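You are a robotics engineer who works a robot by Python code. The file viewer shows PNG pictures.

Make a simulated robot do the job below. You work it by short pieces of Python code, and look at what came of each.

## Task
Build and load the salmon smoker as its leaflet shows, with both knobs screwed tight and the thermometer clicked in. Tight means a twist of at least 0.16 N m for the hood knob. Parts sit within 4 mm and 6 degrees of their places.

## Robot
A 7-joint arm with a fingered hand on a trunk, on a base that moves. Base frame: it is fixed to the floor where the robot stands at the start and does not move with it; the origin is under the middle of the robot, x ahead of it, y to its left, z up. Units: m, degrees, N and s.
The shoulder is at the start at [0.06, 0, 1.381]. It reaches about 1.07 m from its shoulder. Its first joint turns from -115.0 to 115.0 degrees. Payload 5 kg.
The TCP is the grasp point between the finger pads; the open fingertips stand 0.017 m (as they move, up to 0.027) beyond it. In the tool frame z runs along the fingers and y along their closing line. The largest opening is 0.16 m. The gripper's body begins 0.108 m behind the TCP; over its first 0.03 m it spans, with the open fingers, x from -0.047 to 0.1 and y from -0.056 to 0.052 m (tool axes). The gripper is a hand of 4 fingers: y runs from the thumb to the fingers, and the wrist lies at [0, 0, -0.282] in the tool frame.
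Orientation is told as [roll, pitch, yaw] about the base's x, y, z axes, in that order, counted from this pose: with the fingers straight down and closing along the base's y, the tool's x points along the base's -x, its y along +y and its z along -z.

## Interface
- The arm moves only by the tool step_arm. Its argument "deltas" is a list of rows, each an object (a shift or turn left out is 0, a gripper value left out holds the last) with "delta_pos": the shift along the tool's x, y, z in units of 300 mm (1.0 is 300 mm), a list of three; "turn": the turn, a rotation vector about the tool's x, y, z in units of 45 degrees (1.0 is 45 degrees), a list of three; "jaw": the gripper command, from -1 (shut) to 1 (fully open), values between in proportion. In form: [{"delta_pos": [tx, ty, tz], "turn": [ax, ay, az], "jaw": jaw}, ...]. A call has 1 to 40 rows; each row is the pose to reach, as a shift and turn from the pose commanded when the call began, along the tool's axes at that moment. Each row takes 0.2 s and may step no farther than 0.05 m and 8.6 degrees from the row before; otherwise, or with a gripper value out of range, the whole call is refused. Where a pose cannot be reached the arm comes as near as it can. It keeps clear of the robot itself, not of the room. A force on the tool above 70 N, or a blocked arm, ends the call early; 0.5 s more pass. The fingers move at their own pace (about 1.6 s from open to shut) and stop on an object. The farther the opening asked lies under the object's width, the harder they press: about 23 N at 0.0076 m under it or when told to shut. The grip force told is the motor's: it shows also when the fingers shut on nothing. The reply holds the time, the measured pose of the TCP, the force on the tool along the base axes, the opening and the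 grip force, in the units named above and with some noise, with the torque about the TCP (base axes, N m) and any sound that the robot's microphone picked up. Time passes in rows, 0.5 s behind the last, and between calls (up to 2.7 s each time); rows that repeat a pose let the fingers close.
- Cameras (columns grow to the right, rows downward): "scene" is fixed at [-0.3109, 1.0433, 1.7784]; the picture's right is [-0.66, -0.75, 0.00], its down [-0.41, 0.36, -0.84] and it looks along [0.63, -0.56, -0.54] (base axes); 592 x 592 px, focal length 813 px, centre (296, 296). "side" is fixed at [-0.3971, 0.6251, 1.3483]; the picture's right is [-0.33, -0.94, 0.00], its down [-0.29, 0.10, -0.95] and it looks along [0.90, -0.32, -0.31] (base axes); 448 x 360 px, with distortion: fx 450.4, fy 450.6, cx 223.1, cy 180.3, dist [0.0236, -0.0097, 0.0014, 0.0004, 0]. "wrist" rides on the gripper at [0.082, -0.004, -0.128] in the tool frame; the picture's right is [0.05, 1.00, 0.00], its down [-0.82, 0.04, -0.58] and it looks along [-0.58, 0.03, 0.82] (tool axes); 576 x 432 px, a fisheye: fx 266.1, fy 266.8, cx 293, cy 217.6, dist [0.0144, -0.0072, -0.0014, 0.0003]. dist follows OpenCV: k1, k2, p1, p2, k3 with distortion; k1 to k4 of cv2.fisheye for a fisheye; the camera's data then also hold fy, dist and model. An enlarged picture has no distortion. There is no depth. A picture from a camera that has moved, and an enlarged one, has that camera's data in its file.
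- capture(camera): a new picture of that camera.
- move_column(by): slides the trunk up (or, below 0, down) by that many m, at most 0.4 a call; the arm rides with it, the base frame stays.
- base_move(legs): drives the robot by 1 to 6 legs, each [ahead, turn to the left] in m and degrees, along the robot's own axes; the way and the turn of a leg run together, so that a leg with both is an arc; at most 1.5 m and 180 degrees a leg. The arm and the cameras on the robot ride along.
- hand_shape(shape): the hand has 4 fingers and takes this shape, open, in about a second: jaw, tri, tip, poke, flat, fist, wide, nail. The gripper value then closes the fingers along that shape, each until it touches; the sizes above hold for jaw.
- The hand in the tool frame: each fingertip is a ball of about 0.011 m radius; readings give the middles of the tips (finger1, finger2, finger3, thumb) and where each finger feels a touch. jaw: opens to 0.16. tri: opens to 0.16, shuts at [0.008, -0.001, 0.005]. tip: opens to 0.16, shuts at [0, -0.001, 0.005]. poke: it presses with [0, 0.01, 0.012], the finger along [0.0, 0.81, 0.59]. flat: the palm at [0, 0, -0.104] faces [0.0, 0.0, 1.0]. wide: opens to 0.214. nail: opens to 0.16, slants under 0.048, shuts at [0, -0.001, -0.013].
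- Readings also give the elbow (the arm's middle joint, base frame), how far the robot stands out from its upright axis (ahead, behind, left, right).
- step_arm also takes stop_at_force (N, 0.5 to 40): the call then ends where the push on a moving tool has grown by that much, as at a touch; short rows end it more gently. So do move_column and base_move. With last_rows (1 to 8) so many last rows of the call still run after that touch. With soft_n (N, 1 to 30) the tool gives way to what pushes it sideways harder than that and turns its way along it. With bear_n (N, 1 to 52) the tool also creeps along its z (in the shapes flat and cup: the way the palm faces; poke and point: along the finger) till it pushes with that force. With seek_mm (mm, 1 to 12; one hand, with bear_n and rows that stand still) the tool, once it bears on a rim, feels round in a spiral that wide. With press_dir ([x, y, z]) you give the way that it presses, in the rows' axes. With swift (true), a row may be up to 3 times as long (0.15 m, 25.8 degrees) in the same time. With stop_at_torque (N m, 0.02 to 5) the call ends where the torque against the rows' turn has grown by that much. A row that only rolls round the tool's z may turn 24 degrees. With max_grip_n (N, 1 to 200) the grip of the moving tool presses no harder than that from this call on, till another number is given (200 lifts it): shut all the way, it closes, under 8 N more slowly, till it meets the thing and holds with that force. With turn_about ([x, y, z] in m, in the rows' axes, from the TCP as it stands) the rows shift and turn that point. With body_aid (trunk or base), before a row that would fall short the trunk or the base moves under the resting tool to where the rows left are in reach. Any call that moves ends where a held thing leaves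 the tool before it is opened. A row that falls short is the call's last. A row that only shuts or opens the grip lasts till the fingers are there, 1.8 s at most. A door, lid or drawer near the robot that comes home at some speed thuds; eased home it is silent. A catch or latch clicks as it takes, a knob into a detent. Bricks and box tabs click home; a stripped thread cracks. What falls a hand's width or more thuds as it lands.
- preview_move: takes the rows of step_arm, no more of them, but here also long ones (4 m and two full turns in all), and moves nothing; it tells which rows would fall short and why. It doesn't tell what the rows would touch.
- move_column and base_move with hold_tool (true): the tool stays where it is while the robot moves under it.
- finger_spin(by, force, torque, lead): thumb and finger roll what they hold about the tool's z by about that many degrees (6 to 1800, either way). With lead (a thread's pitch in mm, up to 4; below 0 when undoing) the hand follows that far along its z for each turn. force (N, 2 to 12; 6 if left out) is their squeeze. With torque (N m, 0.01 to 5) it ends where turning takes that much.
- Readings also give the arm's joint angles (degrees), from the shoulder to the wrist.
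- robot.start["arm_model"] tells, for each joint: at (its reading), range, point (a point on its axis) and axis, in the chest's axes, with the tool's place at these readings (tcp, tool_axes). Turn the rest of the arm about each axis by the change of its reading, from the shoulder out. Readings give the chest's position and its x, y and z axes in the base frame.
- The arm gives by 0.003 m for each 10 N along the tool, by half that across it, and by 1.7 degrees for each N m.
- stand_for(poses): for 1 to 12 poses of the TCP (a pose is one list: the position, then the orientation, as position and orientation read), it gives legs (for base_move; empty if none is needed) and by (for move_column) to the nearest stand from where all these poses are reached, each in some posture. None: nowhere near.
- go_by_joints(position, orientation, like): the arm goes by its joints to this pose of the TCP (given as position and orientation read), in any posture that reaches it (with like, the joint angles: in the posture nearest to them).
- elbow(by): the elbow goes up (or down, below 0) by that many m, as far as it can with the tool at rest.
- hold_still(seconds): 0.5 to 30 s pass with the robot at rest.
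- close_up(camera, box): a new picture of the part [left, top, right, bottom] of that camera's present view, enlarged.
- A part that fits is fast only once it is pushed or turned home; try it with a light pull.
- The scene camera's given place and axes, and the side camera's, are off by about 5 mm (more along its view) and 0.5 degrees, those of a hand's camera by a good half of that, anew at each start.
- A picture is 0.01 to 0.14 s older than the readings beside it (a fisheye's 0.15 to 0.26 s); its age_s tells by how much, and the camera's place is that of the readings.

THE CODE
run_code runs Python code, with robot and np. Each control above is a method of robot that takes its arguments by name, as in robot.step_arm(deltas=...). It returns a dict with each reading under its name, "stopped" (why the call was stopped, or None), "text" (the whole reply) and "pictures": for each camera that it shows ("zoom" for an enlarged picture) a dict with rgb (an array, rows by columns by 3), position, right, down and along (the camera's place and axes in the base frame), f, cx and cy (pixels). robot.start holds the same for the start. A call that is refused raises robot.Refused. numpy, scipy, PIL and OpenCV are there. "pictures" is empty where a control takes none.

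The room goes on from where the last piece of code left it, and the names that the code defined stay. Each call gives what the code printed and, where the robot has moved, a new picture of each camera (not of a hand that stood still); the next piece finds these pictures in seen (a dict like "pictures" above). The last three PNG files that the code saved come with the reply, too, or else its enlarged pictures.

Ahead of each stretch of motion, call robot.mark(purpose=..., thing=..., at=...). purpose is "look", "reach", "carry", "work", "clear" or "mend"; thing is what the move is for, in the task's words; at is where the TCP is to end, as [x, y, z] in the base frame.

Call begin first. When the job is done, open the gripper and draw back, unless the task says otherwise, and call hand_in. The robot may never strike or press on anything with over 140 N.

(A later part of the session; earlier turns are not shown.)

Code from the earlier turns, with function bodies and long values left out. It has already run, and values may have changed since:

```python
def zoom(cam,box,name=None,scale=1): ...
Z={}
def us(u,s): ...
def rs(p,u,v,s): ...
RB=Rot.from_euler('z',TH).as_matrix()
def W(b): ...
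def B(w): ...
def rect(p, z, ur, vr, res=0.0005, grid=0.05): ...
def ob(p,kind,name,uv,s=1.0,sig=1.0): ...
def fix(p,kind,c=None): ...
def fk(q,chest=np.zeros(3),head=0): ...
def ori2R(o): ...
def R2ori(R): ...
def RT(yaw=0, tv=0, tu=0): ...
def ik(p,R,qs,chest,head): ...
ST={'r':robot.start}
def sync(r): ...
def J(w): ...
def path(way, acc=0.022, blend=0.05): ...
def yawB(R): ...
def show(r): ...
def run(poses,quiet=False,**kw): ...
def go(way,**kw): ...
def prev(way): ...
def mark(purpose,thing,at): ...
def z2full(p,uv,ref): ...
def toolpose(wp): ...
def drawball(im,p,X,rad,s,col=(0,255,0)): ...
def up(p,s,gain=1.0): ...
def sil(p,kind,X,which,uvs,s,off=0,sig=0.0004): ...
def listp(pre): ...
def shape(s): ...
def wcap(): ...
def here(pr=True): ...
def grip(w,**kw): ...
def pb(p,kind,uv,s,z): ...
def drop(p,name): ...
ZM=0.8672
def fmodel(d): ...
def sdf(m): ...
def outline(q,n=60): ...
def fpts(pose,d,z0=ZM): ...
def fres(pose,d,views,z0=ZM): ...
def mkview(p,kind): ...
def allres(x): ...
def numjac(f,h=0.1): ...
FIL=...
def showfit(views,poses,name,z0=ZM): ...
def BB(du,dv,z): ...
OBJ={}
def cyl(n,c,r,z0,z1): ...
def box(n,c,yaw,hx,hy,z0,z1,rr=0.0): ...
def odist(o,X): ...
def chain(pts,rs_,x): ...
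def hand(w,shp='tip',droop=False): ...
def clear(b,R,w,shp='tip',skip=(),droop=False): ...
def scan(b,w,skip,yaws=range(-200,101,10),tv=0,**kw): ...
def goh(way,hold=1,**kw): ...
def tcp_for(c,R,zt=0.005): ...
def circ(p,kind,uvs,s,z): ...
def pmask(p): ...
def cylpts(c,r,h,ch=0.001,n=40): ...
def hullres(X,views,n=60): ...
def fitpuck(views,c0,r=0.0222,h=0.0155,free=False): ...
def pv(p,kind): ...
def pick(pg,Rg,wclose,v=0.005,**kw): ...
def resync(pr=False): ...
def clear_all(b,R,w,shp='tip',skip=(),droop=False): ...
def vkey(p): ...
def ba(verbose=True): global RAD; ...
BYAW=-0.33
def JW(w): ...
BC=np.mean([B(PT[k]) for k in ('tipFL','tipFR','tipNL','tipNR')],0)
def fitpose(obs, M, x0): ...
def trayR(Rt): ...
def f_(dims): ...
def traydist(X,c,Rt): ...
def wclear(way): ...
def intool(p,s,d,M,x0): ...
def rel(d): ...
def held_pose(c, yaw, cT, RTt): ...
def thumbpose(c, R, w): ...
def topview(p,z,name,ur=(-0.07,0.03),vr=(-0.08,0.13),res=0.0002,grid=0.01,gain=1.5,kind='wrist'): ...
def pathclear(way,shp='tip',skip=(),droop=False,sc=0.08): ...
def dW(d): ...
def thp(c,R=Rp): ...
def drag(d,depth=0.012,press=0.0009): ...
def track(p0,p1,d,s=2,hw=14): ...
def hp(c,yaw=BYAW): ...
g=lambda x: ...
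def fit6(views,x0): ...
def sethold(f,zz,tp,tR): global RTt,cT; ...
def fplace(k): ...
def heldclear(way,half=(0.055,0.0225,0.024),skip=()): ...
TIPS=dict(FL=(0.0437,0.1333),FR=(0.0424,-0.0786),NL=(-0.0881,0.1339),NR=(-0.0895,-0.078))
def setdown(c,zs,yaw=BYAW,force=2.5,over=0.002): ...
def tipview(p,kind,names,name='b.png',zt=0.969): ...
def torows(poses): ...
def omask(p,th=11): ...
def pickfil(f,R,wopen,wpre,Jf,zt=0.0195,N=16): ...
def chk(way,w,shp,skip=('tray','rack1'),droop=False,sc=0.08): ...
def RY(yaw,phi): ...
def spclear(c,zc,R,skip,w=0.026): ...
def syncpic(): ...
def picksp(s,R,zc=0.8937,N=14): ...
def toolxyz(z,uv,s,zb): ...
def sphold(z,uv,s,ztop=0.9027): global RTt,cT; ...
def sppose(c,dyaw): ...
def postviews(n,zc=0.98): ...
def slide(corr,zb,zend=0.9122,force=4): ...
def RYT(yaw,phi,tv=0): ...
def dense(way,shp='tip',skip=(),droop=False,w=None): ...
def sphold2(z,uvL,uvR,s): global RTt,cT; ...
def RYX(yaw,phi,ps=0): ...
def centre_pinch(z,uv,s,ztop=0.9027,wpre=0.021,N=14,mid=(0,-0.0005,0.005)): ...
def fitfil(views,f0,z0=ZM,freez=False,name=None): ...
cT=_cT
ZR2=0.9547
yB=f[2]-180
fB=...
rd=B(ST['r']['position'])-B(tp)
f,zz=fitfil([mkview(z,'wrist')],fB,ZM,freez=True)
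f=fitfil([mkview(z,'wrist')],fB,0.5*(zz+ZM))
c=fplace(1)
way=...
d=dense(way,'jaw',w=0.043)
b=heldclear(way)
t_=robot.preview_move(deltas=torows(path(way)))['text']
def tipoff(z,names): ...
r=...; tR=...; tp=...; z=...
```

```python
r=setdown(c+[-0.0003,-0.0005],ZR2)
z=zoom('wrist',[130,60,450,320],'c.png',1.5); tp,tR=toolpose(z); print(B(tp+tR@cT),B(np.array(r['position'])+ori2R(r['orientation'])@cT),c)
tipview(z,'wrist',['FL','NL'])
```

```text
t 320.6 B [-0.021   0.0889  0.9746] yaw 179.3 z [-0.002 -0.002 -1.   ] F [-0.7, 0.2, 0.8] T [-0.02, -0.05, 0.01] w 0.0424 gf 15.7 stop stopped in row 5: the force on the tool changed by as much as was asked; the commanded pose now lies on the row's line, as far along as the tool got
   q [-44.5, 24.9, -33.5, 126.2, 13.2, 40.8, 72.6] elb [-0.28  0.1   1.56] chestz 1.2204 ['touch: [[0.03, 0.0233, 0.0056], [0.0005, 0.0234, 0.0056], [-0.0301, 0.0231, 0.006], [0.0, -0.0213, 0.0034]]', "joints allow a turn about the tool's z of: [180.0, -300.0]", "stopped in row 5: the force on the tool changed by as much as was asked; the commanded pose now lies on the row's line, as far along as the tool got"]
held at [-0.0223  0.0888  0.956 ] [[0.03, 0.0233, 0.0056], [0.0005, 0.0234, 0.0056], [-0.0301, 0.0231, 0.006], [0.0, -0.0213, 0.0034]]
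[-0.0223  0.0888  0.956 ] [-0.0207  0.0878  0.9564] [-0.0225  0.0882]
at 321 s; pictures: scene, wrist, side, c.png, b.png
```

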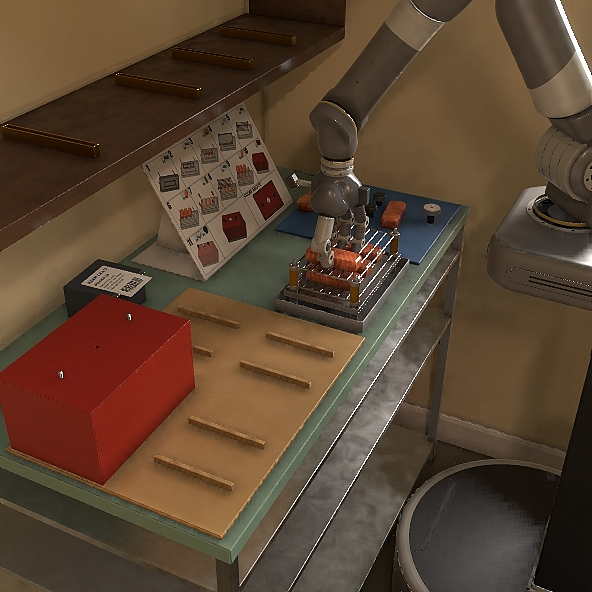

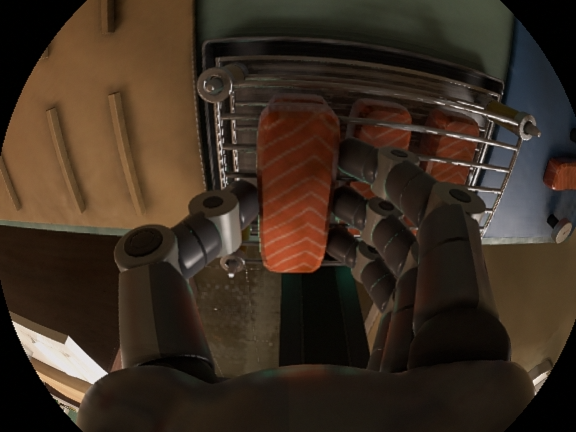

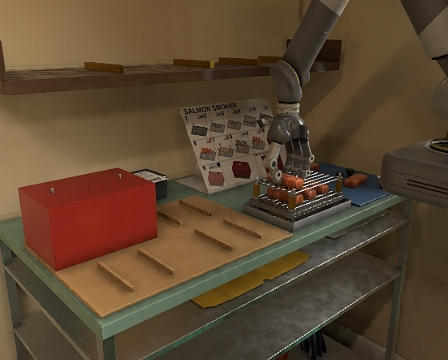

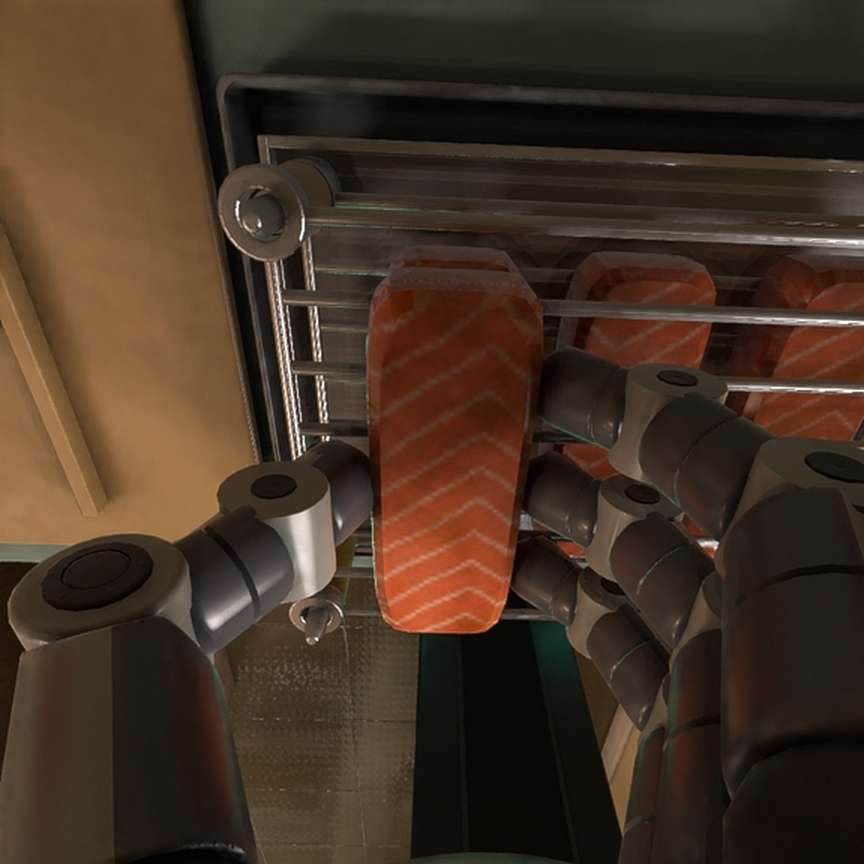

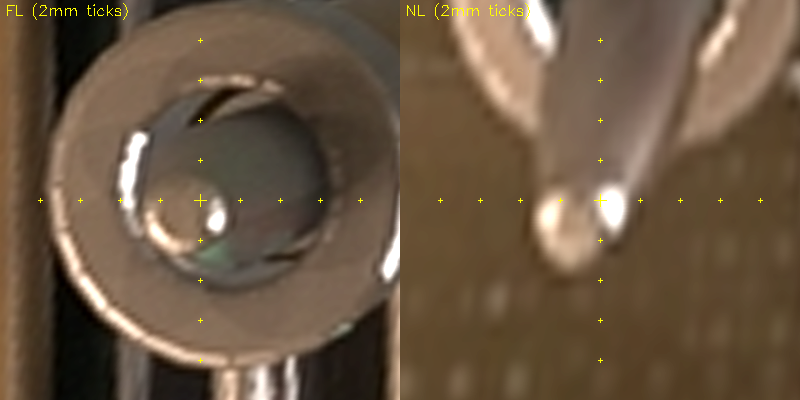

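```python
box('f2L',fplace(1),BYAW,0.055,0.0225,ZR2,ZR2+0.024,0.008)
f=FIL['F']; box('F',f[:2],f[2],0.055,0.0225,ZM,ZM+0.024,0.008)
mark('clear','fillet',ST['p']+dW([0,0,0.04]))
r=run([(ST['p'],ST['R'],J(0.056))]*2,quiet=True); print(r.get('touch'),r['grip_width'])
z=zoom('wrist',[130,60,450,320],'b.png',1.5)
resync()
yF=f[2]-90; RF=RY(yF,10)
way=[dict(p=ST['p']+dW([0,0,0.042]),v=0.03,b=0.015),dict(p=W([0.09,-0.16,1.012]),R=RY(yF+2,9),jaw=J(0.12),b=0.05),dict(p=W([f[0]-0.03,f[1]+0.005,0.965]),R=RF,jaw=1,b=0.03),dict(p=W([f[0]-0.003,f[1],0.922]),v=0.02)]
d=dense(way,'jaw',skip=('rack2','f2L')); print(d,clear([f[0]-0.003,f[1],0.922],RF,0.16,'tip'),clear([f[0],f[1],ZM+0.019],RF,0.122,'tip',skip=('F',),droop=True))
t_=robot.preview_move(deltas=torows(path(way)))['text']; print(t_[:200])
if d[0][1]>8 and 'would fall short' not in t_:
    mark('reach','fillet',W([f[0],f[1],ZM+0.019]))
    r=go(way); r=shape('tip')
    tp,tR,p=here()
    z=zoom('wrist',[150,60,440,280],'c.png',1.5)
    fF=fitfil([mkview(z,'wrist')],FIL['F'],name='a.png')
```

```text
None 0.0559
[('shelf', 19.0), ('tipFR', 30.2), ('f1M', 34.9), ('tipFL', 56.6)] (np.float64(0.018972489228082312), 'shelf') (np.float64(0.03519819872024062), 'leaflet')
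every row is in reach
fingertips at the last pose, as now bent (base frame): [[1.065, -0.245, 0.924], [1.037, -0.254, 0.918], [1.008, -0.262, 0.913], [1.014, -0.179, 0.92]]
t 325.6 B [ 0.1945 -0.2975  0.9237] yaw 174.4 z [ 0.178 -0.017 -0.984] F [-0.1, -0.1, 0.1] T [0.02, -0.05, -0.01] w 0.1594 gf 0.1 stop None
   q [7.8, 53.9, -26.8, 81.6, 23.8, 50.6, 32.1] elb [-0.11 -0.08  1.42] chestz 1.2204 ["joints allow a turn about the tool's z of: [170.0, -250.0]"]
None 0.1593 [[0.0297, 0.1238, -0.0142], [0.0002, 0.0905, 0.0061], [-0.0301, 0.121, -0.0108], [-0.0001, -0.0928, 0.0036]]
actual B [ 0.1923 -0.2961  0.9236] yaw 174.49 z [ 0.1759 -0.0156 -0.9843]  cmd [ 0.193  -0.2981  0.922 ]
fillet [  0.1949  -0.2948 -96.2482] z0 0.8672 med 0.19
at 326 s; pictures: scene, wrist, side, b.png, c.png, a.png
```

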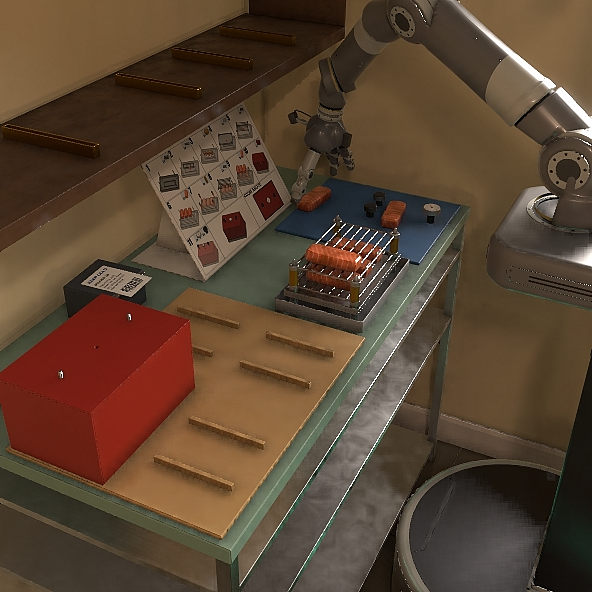

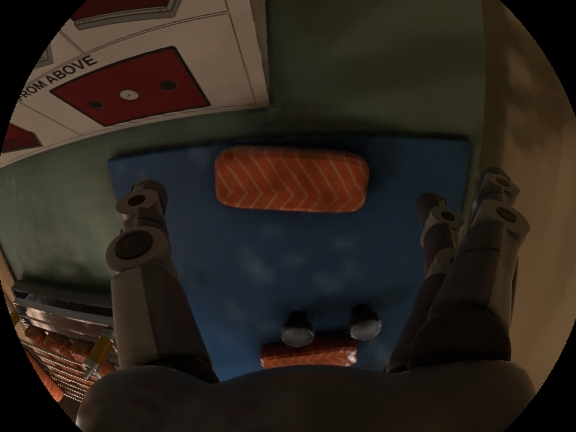

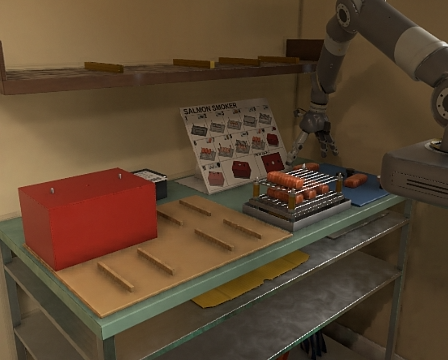

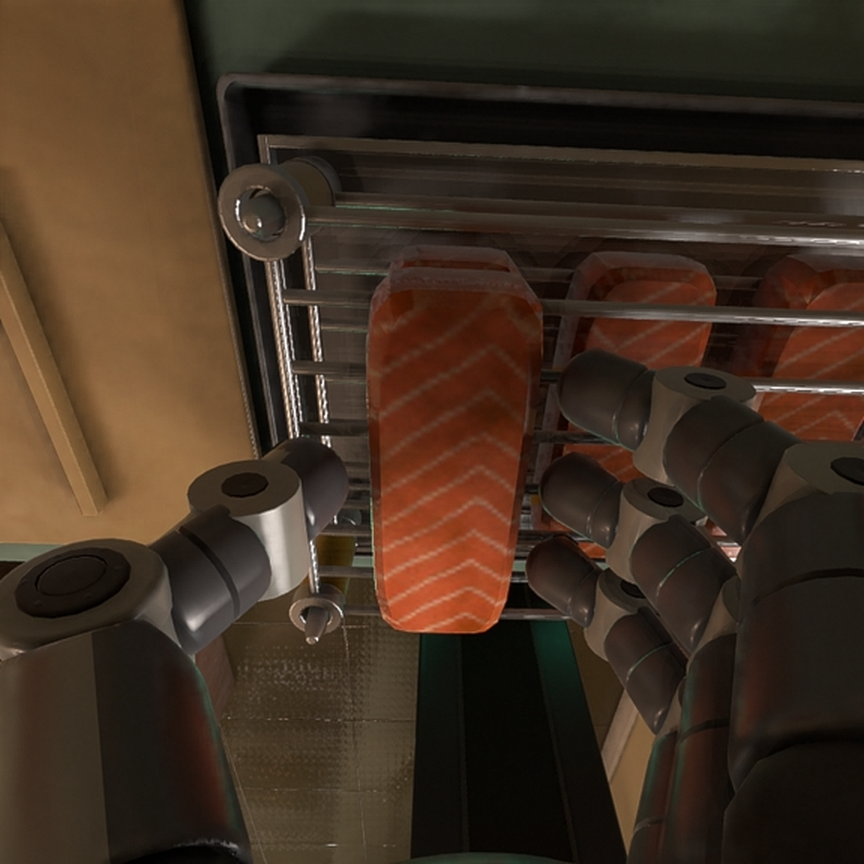

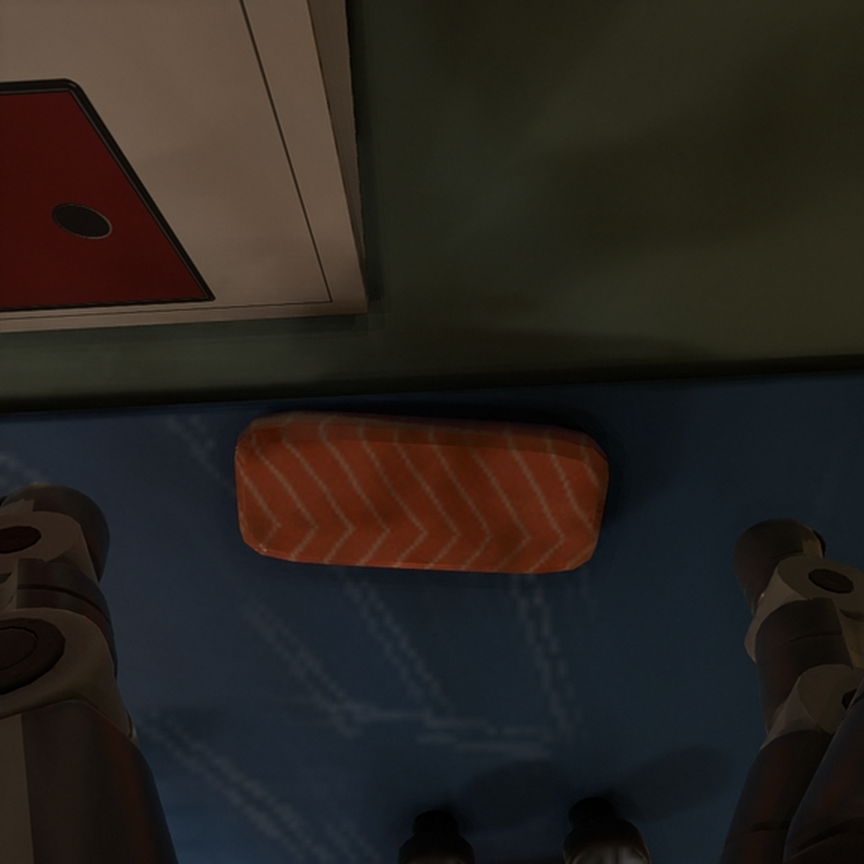

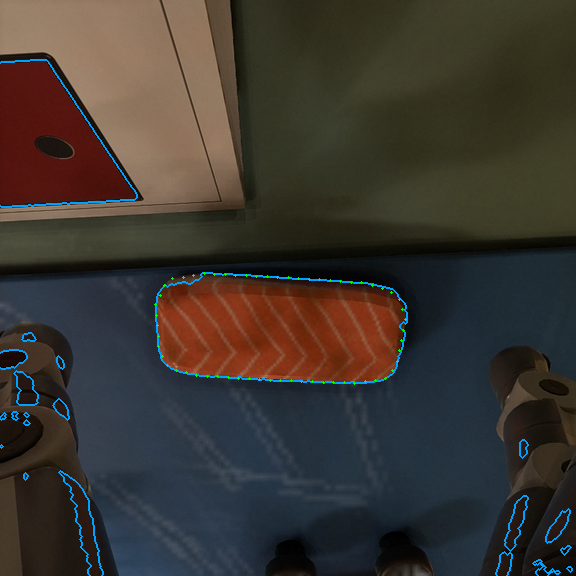

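```python
rd=B(ST['r']['position'])-B(tp); fF[:2]+=0.4*rd[:2]
RF=RY(fF[2]-90,10); g=fF.copy(); g[:2]-=0.005*(RB.T@RF[:,2])[:2]
r=pickfil(g,RF,0.122,0.113,J,zt=0.0188)
tp,tR,p=here()
z=zoom('wrist',[150,80,440,300],'c.png',1.5)
f,zz=fitfil([mkview(z,'wrist')],fF,ZM,freez=True); zz=(zz+2*ZM)/3; f=fitfil([mkview(z,'wrist')],fF,zz,name='a.png'); sethold(f,zz,tp,tR)
```

```text
t 328.6 B [ 0.1953 -0.2975  0.8859] yaw 173.5 z [ 0.178 -0.02  -0.984] F [0.6, 0.2, 0.0] T [-0.04, 0.04, 0.02] w 0.1204 gf 0.1 stop None
   q [8.4, 57.4, -25.5, 80.8, 26.4, 47.2, 33.0] elb [-0.09 -0.09  1.4 ] chestz 1.2204 ['touch: [-, [-0.0061, 0.0765, 0.0177], -, -]', "joints allow a turn about the tool's z of: [170.0, -260.0]"]
actual B [ 0.1945 -0.2965  0.8865] yaw 173.47 z [ 0.1752 -0.0184 -0.9844]  cmd [ 0.1949 -0.2952  0.886 ]
[None, [-0.0061, 0.0765, 0.0177], None, None]
t 330.1 B [ 0.1947 -0.2973  0.8877] yaw 173.5 z [ 0.177 -0.022 -0.984] F [-0.2, -0.2, 1.3] T [-0.13, -0.04, -0.03] w 0.1057 gf 16.5 stop None
   q [8.3, 57.3, -25.6, 80.9, 26.3, 47.2, 33.1] elb [-0.1  -0.09  1.4 ] chestz 1.2204 ['mean force: [0.08, -0.22, 1.9]', 'touch: [-, [-0.0012, 0.057, 0.0084], -, [-0.0002, -0.0541, 0.0045]]', "joints allow a turn about the tool's z of: [170.0, -260.0]"]
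[[0.0295, 0.0988, 0.0035], [-0.0001, 0.0631, 0.0073], [-0.0301, 0.1019, 0.0024], [0.0001, -0.0639, 0.0037]] [None, [-0.0012, 0.057, 0.0084], None, [-0.0002, -0.0541, 0.0045]]
actual B [ 0.1949 -0.2963  0.8869] yaw 173.46 z [ 0.1752 -0.0246 -0.9842]  cmd [ 0.1949 -0.2952  0.886 ]
fillet [  0.1962  -0.2961 -96.4758] z0 0.8682 med 0.24
fillet [  0.1959  -0.2961 -96.5153] z0 0.8675 med 0.20
in tool [-0.0024 -0.0004  0.0192]
at 330 s; pictures: scene, wrist, side, c.png, a.png
```

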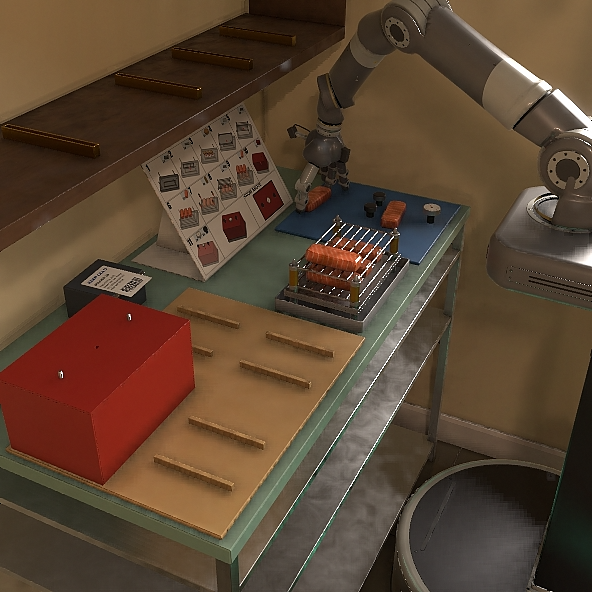

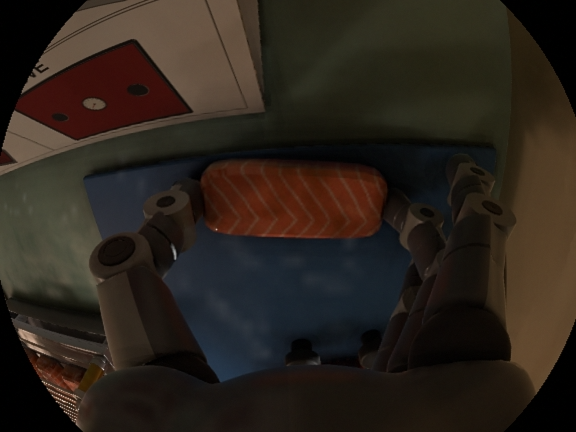

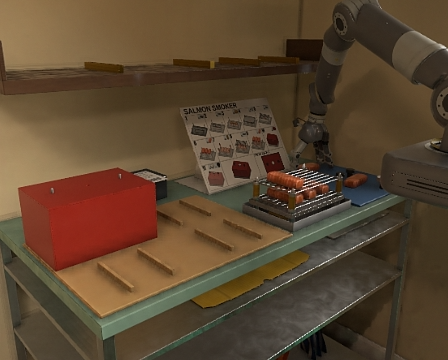

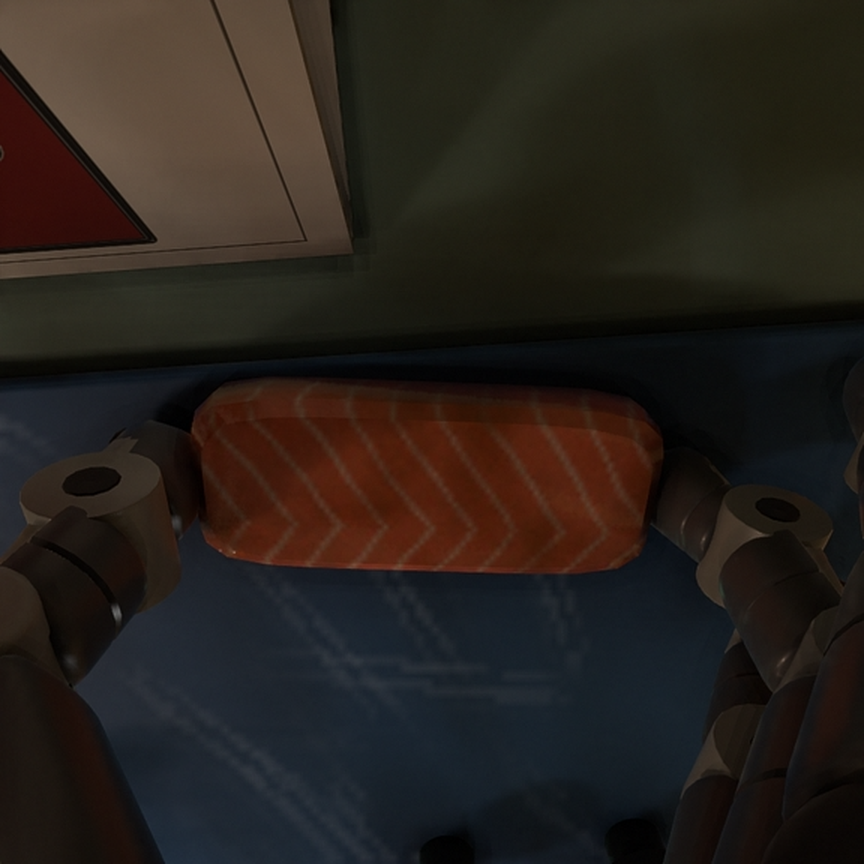

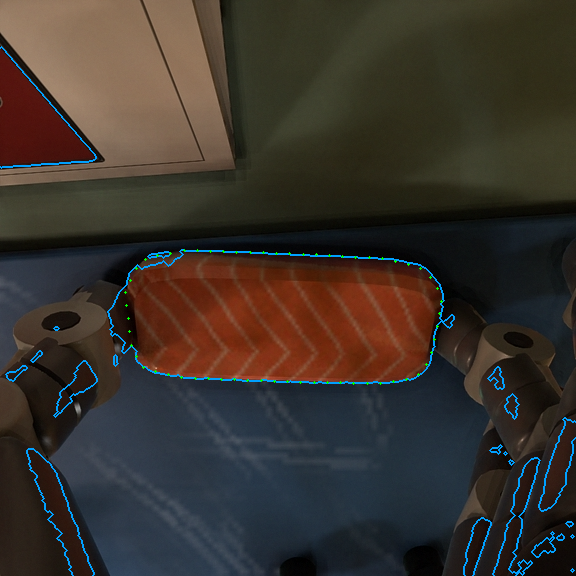

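```python
del OBJ['F']
c=fplace(0)
way=[dict(**hp([f[0]-0.004,f[1],ZM+0.02],f[2]),v=0.012,b=0.012),dict(**hp([0.14,-0.26,0.965],-80),v=0.04,b=0.05),dict(**hp([0.02,-0.09,1.0],-15),b=0.05),dict(**hp([c[0],c[1]-0.006,0.995]),b=0.022),dict(**hp([*c,ZR2+0.012]),v=0.02)]
d=dense(way,'tip',w=0.108,droop=True,skip=('rack2',)); print(d); b=heldclear(way)
t_=robot.preview_move(deltas=torows(path(way)))['text']; print(t_[:200])
if d[0][1]>8 and b>0.008 and 'would fall short' not in t_:
    mark('carry','fillet',hp([*c,ZR2])['p'])
    r=goh(way,1); print(r.get('touch'))
    tp,tR,p=here()
    z0=z; z=zoom('wrist',[150,80,440,300],'a.png',1.5)
    print('target',c,'pred',B(tp+tR@cT),B(np.array(r['position'])+ori2R(r['orientation'])@cT))
    zw=zoom('wrist',[100,0,480,300],'c.png',1.5); tipview(zw,'wrist',['FL','NL'])
```

```text
[('shelf', 29.9), ('f2L', 30.8), ('tipFR', 37.8), ('tipNR', 49.4)]
held clearance [('rack2', np.float64(12.2)), ('f2L', np.float64(15.6)), ('tipFR', np.float64(25.9)), ('f1M', np.float64(32.2))]
every row is in reach
fingertips at the last pose, as now bent (base frame): [[0.783, 0.065, 0.988], [0.76, 0.025, 0.979], [0.808, 0.011, 0.979], [0.643, -0.023, 0.981]]
t 334.1 B [-0.0206  0.0269  0.9849] yaw -90.7 z [ 0.007  0.174 -0.985] F [0.0, 0.5, -0.9] T [-0.02, 0.0, 0.02] w 0.1163 gf 15.5 stop None
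   q [1.1, 19.2, 0.4, 128.2, 7.8, 39.2, -26.4] elb [-0.27 -0.01  1.57] chestz 1.2204 ['touch: [-, [0.0003, 0.0554, 0.0077], -, [-0.0007, -0.055, 0.0052]]', "joints allow a turn about the tool's z of: [310.0, -200.0]"]
[None, [0.0003, 0.0554, 0.0077], None, [-0.0007, -0.055, 0.0052]]
actual B [-0.0206  0.0257  0.9851] yaw -90.58 z [ 0.0061  0.1716 -0.9852]  cmd [-0.0226  0.0266  0.9861]
target [-0.0229  0.0276] pred [-0.0209  0.0266  0.9657] [-0.0208  0.0279  0.9655]
at 334 s; pictures: scene, wrist, side, a.png, c.png, b.png
```

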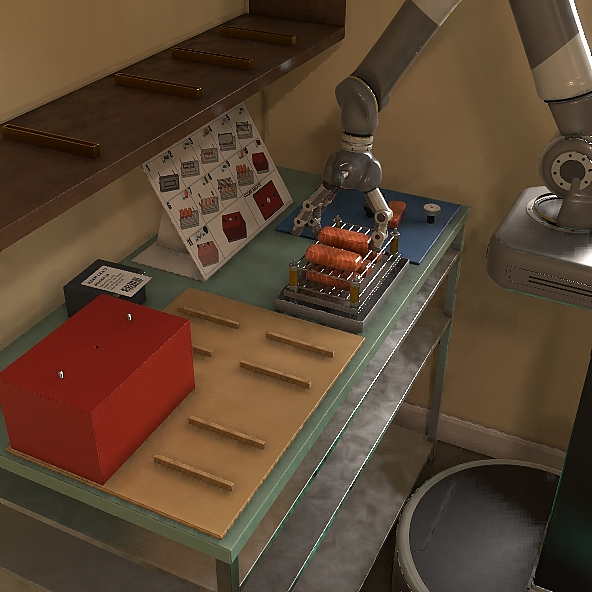

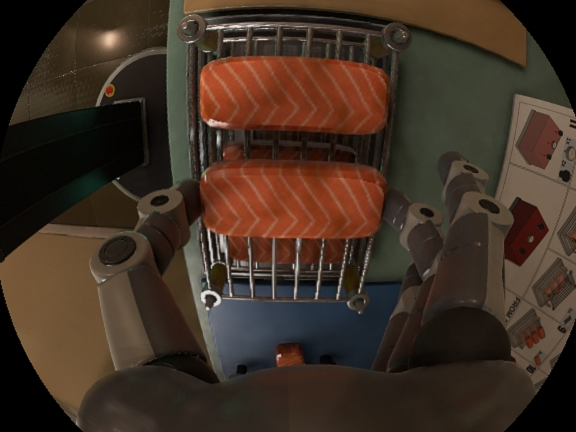

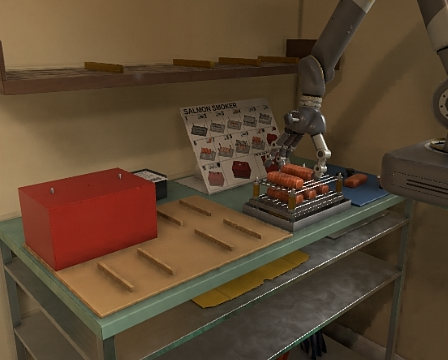

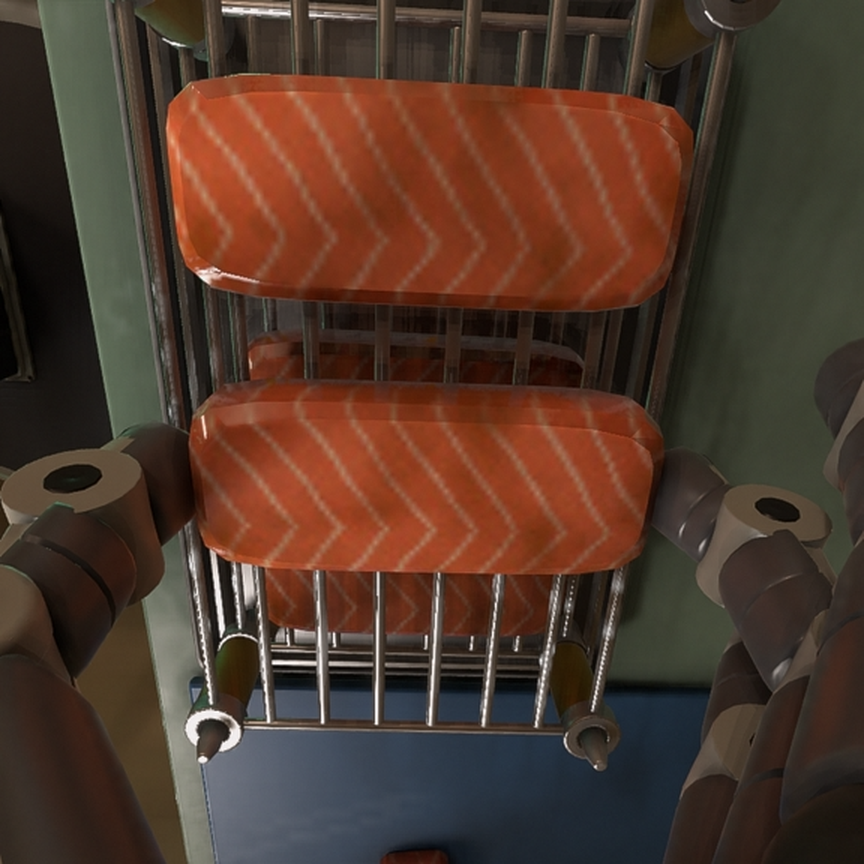

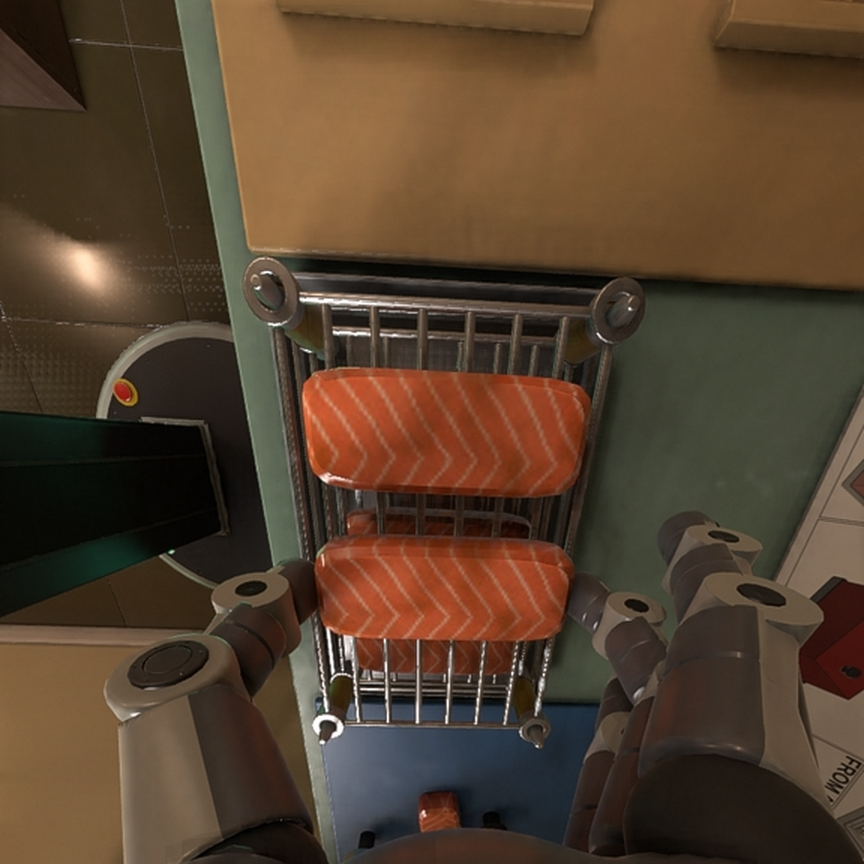

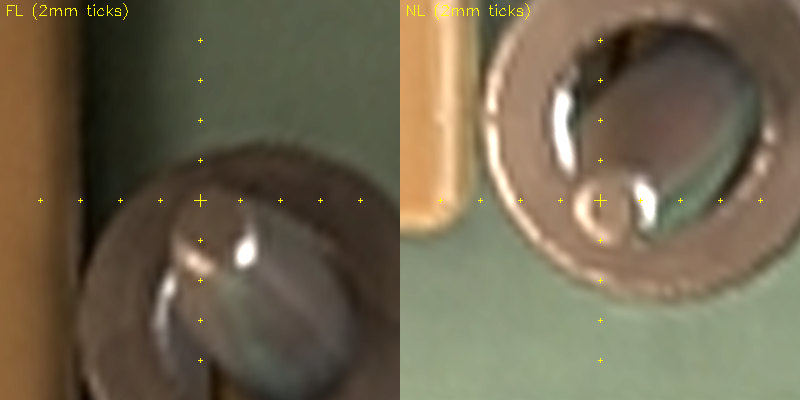

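```python
import inspect
mark('carry','middle upper fillet',hp([*c,ZR2])['p'])
r=setdown(c+np.array([-0.0004,0]),ZR2)
```

```text
t 335.6 B [-0.0229  0.0256  0.9753] yaw -90.6 z [ 0.01   0.174 -0.985] F [-0.1, 0.5, 1.2] T [0.04, -0.07, 0.01] w 0.1163 gf 15.7 stop stopped in row 5: the force on the tool changed by as much as was asked; the commanded pose now lies on the row's line, as far along as the tool got
   q [1.5, 20.3, 0.9, 128.9, 9.1, 37.0, -26.7] elb [-0.26 -0.02  1.57] chestz 1.2204 ['touch: [-, [-0.0002, 0.0563, 0.0081], -, [0.0, -0.0545, 0.0051]]', "joints allow a turn about the tool's z of: [300.0, -200.0]", "stopped in row 5: the force on the tool changed by as much as was asked; the commanded pose now lies on the row's line, as far along as the tool got"]
held at [-0.0238  0.0278  0.9562] [None, [-0.0002, 0.0563, 0.0081], None, [0.0, -0.0545, 0.0051]]
at 336 s; pictures: scene, wrist, side
```

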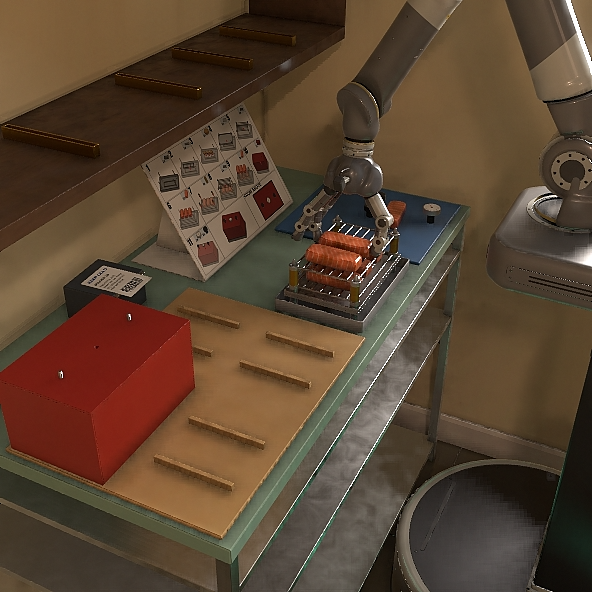

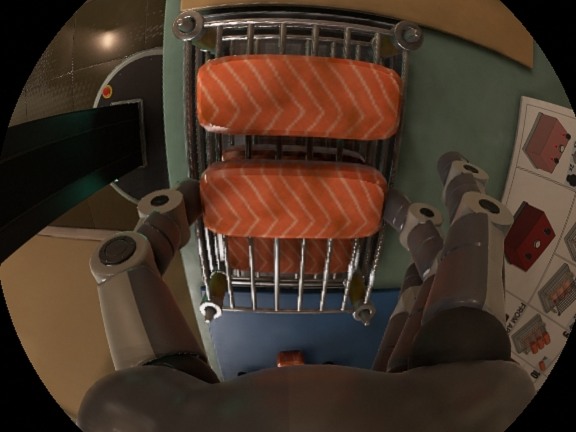

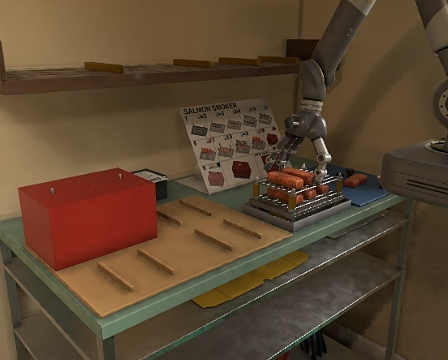

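```python
print(TIPS)
tipview(seen['wrist'],'wrist',list(TIPS.keys()))
print(FIL, [ (k) for k in OBJ])
```

```text
{'FL': (0.0437, 0.1333), 'FR': (0.0424, -0.0786), 'NL': (-0.0881, 0.1339), 'NR': (-0.0895, -0.078)}
{'A': array([ 0.0396, -0.1748,  5.4052]), 'B': array([  -0.0837,   -0.2069, -102.4626]), 'C': array([ -0.0095,  -0.3062, -83.0078]), 'D': array([ -0.0385,  -0.4164, -10.8714]), 'E': array([ 0.1516, -0.4214, -2.7391]), 'F': array([  0.196 ,  -0.2981, -95.9896])} ['kn1', 'kn2', 'th', 'C', 'tipFL', 'tipFR', 'tipNL', 'tipNR', 'wF', 'wN', 'wL', 'wR', 'hood', 'tray', 'rack1', 'f1L', 'f1R', 'f1M', 'sFR', 'sFL', 'sNL', 'sNR', 'rack2', 'f2L']
at 336 s; pictures: b.png
```

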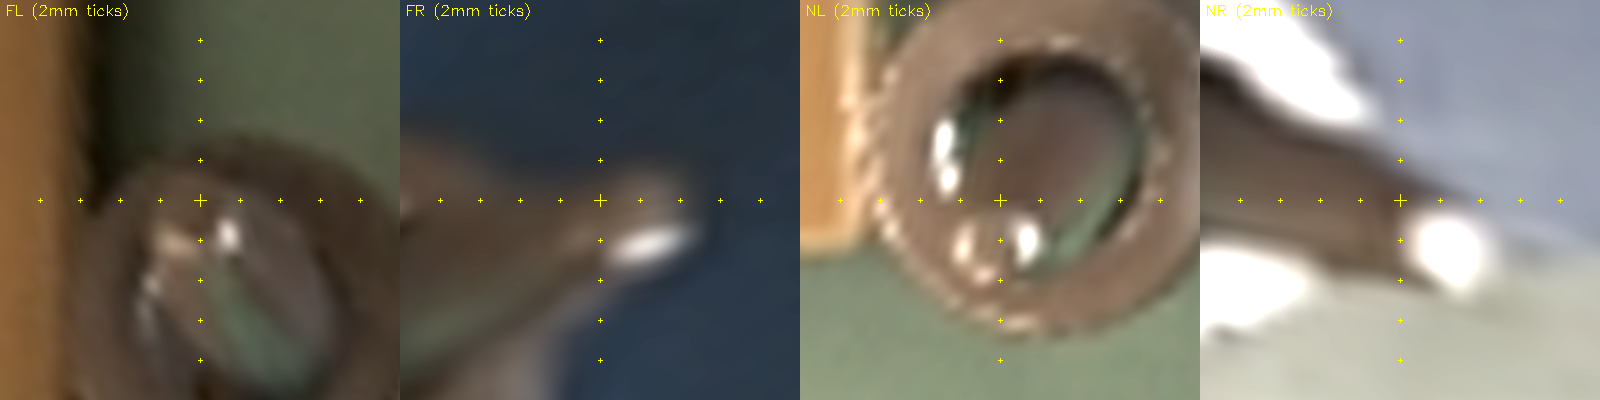

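```python
mark('clear','middle upper fillet',ST['p'])
r=run([(ST['p'],ST['R'],J(0.124))]*2)
box('f2M',fplace(0),BYAW,0.055,0.0225,ZR2,ZR2+0.024,0.008)
f0=FIL['C']
for yw in (7,-173):
    R=RT(yw)
    b0=B(ST['p'])
    way=[dict(p=W(b0+[0,-0.004,0.045]),b=0.02),dict(p=W([-0.018,-0.16,1.02]),R=RT((yw-90.6)/2),b=0.08),dict(p=W([f0[0],f0[1],0.975]),R=R,b=0.04),dict(p=W([f0[0],f0[1],0.925]))]
    print(yw,dense(way,'tip',w=0.124), clear([f0[0],f0[1],ZM+0.018],R,0.122,'tip',('C',)), clear([f0[0],f0[1],ZM+0.018],R,0.11,'tip',('C',),True))
    print(robot.preview_move(deltas=torows(path(way)))['text'][:400])
```

```text
t 337.1 B [-0.0227  0.0255  0.9752] yaw -90.7 z [ 0.007  0.174 -0.985] F [0.6, -0.2, -0.6] T [-0.01, 0.04, 0.04] w 0.1219 gf 0.1 stop None
   q [1.4, 20.4, 0.8, 128.8, 9.0, 37.2, -26.7] elb [-0.26 -0.02  1.57] chestz 1.2204 ['mean force: [-0.07, 0.14, 0.09]', "joints allow a turn about the tool's z of: [300.0, -200.0]"]
7 [('f2M', 8.9), ('C', 25.1), ('tipNR', 32.8), ('tipFR', 33.2)] (np.float64(0.022843129502977354), 'kn2') (np.float64(0.021639089342178053), 'kn2')
every row is in reach
fingertips at the last pose, as now bent (base frame): [[0.753, -0.209, 0.937], [0.804, -0.239, 0.918], [0.805, -0.18, 0.937], [0.877, -0.366, 0.919]]
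-173 [('f2M', 9.0), ('C', 25.1), ('tipNR', 33.7), ('tipFR', 34.2)] (np.float64(0.024933744549107066), 'kn2') (np.float64(0.014388698159813291), 'kn2')
every row is in reach
fingertips at the last pose, as now bent (base frame): [[0.927, -0.393, 0.935], [0.876, -0.364, 0.917], [0.875, -0.423, 0.936], [0.804, -0.237, 0.92]]
at 337 s; pictures: scene, wrist, side
```

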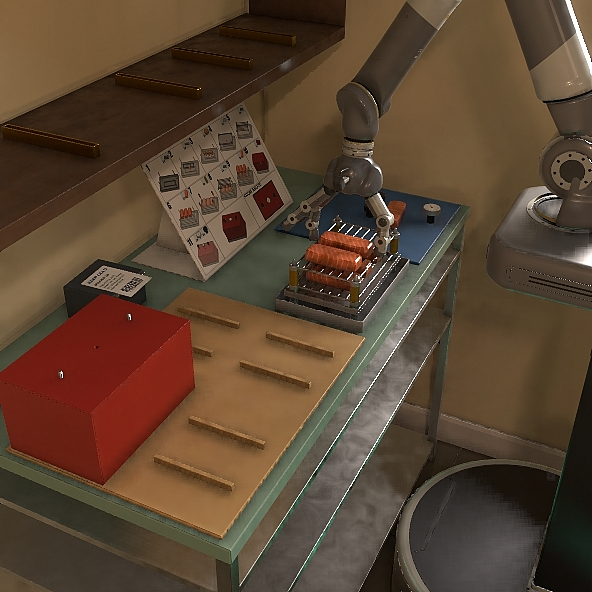

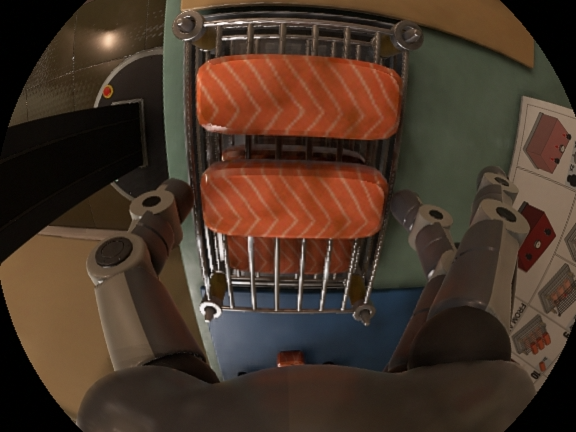

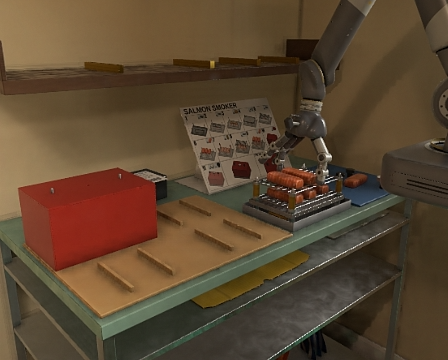

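```python
yw=7; R=RT(yw); b0=B(ST['p'])
way=[dict(p=W(b0+[0,-0.004,0.045]),b=0.02),dict(p=W([-0.018,-0.16,1.02]),R=RT((yw-90.6)/2),b=0.08),dict(p=W([f0[0],f0[1],0.975]),R=R,b=0.04),dict(p=W([f0[0],f0[1],0.925]))]
mark('reach','last upper fillet',W([f0[0],f0[1],ZM+0.018]))
r=goh(way,1)
z=zoom('wrist',[150,60,440,280]); Z['fC']=z
f=fitfil([mkview(z,'wrist')],f0,name='c.png')
```

```text
t 341.0 B [-0.0093 -0.3046  0.9233] yaw 7.1 z [-0.01   0.006 -1.   ] F [0.3, -0.8, -0.3] T [0.0, 0.01, -0.02] w 0.1224 gf 0.0 stop None
   q [40.0, 37.1, 7.6, 108.8, -18.5, 40.9, -136.3] elb [-0.23 -0.18  1.51] chestz 1.2204 ["joints allow a turn about the tool's z of: [360.0, -60.0]"]
fillet [ -0.0081  -0.3036 -82.5836] z0 0.8672 med 0.30
at 341 s; pictures: scene, wrist, side, c.png
```

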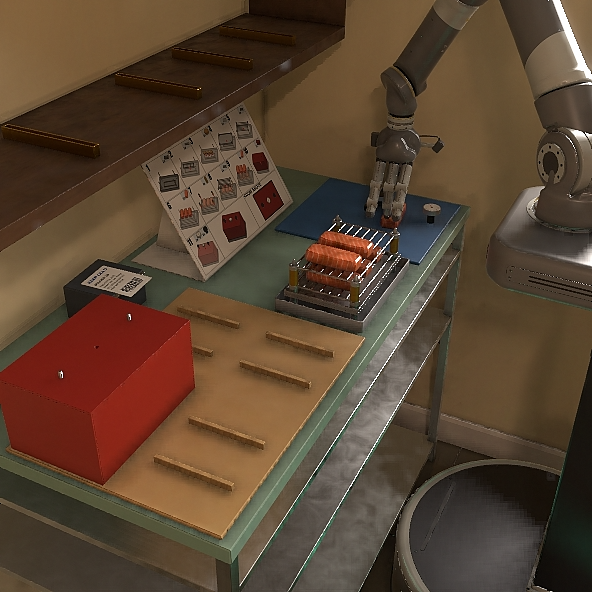

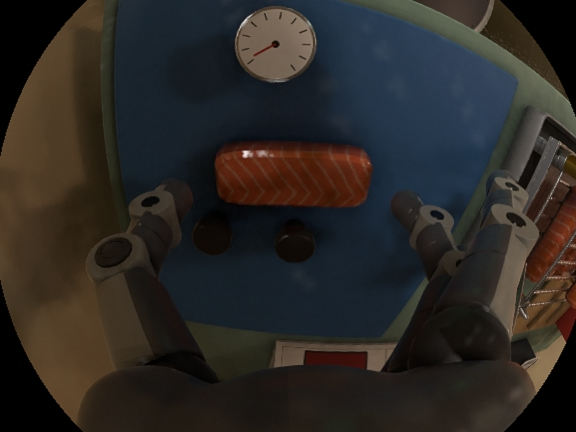

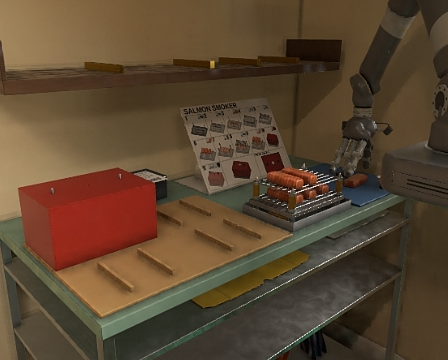

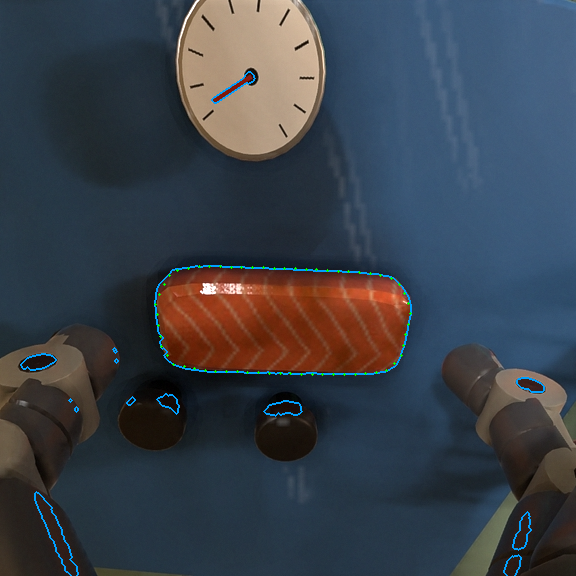

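```python
Z['kn_a']=zoom('wrist',[180,190,330,290],name='a.png')
Z['th_a']=zoom('wrist',[220,0,330,100],name='b.png')
R=RT(f[2]+90)
r=pickfil(f,R,0.122,0.113,J,zt=0.018)
z=zoom('wrist',[150,60,440,280]); Z['fC2']=z
f2=fitfil([mkview(z,'wrist')],f,name='c.png')
```

```text
t 343.2 B [-0.0078 -0.3034  0.8861] yaw 7.5 z [ 0.003  0.004 -1.   ] F [0.8, 0.6, -0.5] T [-0.01, 0.03, -0.01] w 0.1221 gf 0.1 stop None
   q [39.6, 41.3, 7.3, 108.6, -18.2, 35.5, -134.2] elb [-0.21 -0.19  1.49] chestz 1.2204 ["joints allow a turn about the tool's z of: [360.0, -60.0]"]
actual B [-0.0067 -0.3024  0.885 ] yaw 7.64 z [ 0.0046  0.0043 -1.    ]  cmd [-0.0081 -0.3036  0.8852]
None
t 344.9 B [-0.008  -0.3028  0.8852] yaw 7.4 z [ 0.003  0.006 -1.   ] F [0.2, 0.3, 1.8] T [0.12, 0.07, -0.02] w 0.1013 gf 15.9 stop None
   q [39.8, 41.3, 7.5, 108.6, -18.1, 35.7, -134.4] elb [-0.21 -0.19  1.49] chestz 1.2204 ['mean force: [-0.35, 0.8, 1.87]', 'touch: [-, [-0.0002, 0.0534, 0.0081], -, [-0.0003, -0.0571, 0.0036]]', "joints allow a turn about the tool's z of: [360.0, -60.0]"]
[[0.0306, 0.1017, -0.0003], [0.0002, 0.06, 0.0061], [-0.0298, 0.1033, 0.0011], [-0.0003, -0.0676, 0.0049]] [None, [-0.0002, 0.0534, 0.0081], None, [-0.0003, -0.0571, 0.0036]]
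fillet [ -0.0086  -0.3041 -82.6406] z0 0.8672 med 0.26
at 345 s; pictures: scene, wrist, side, a.png, b.png, c.png
```

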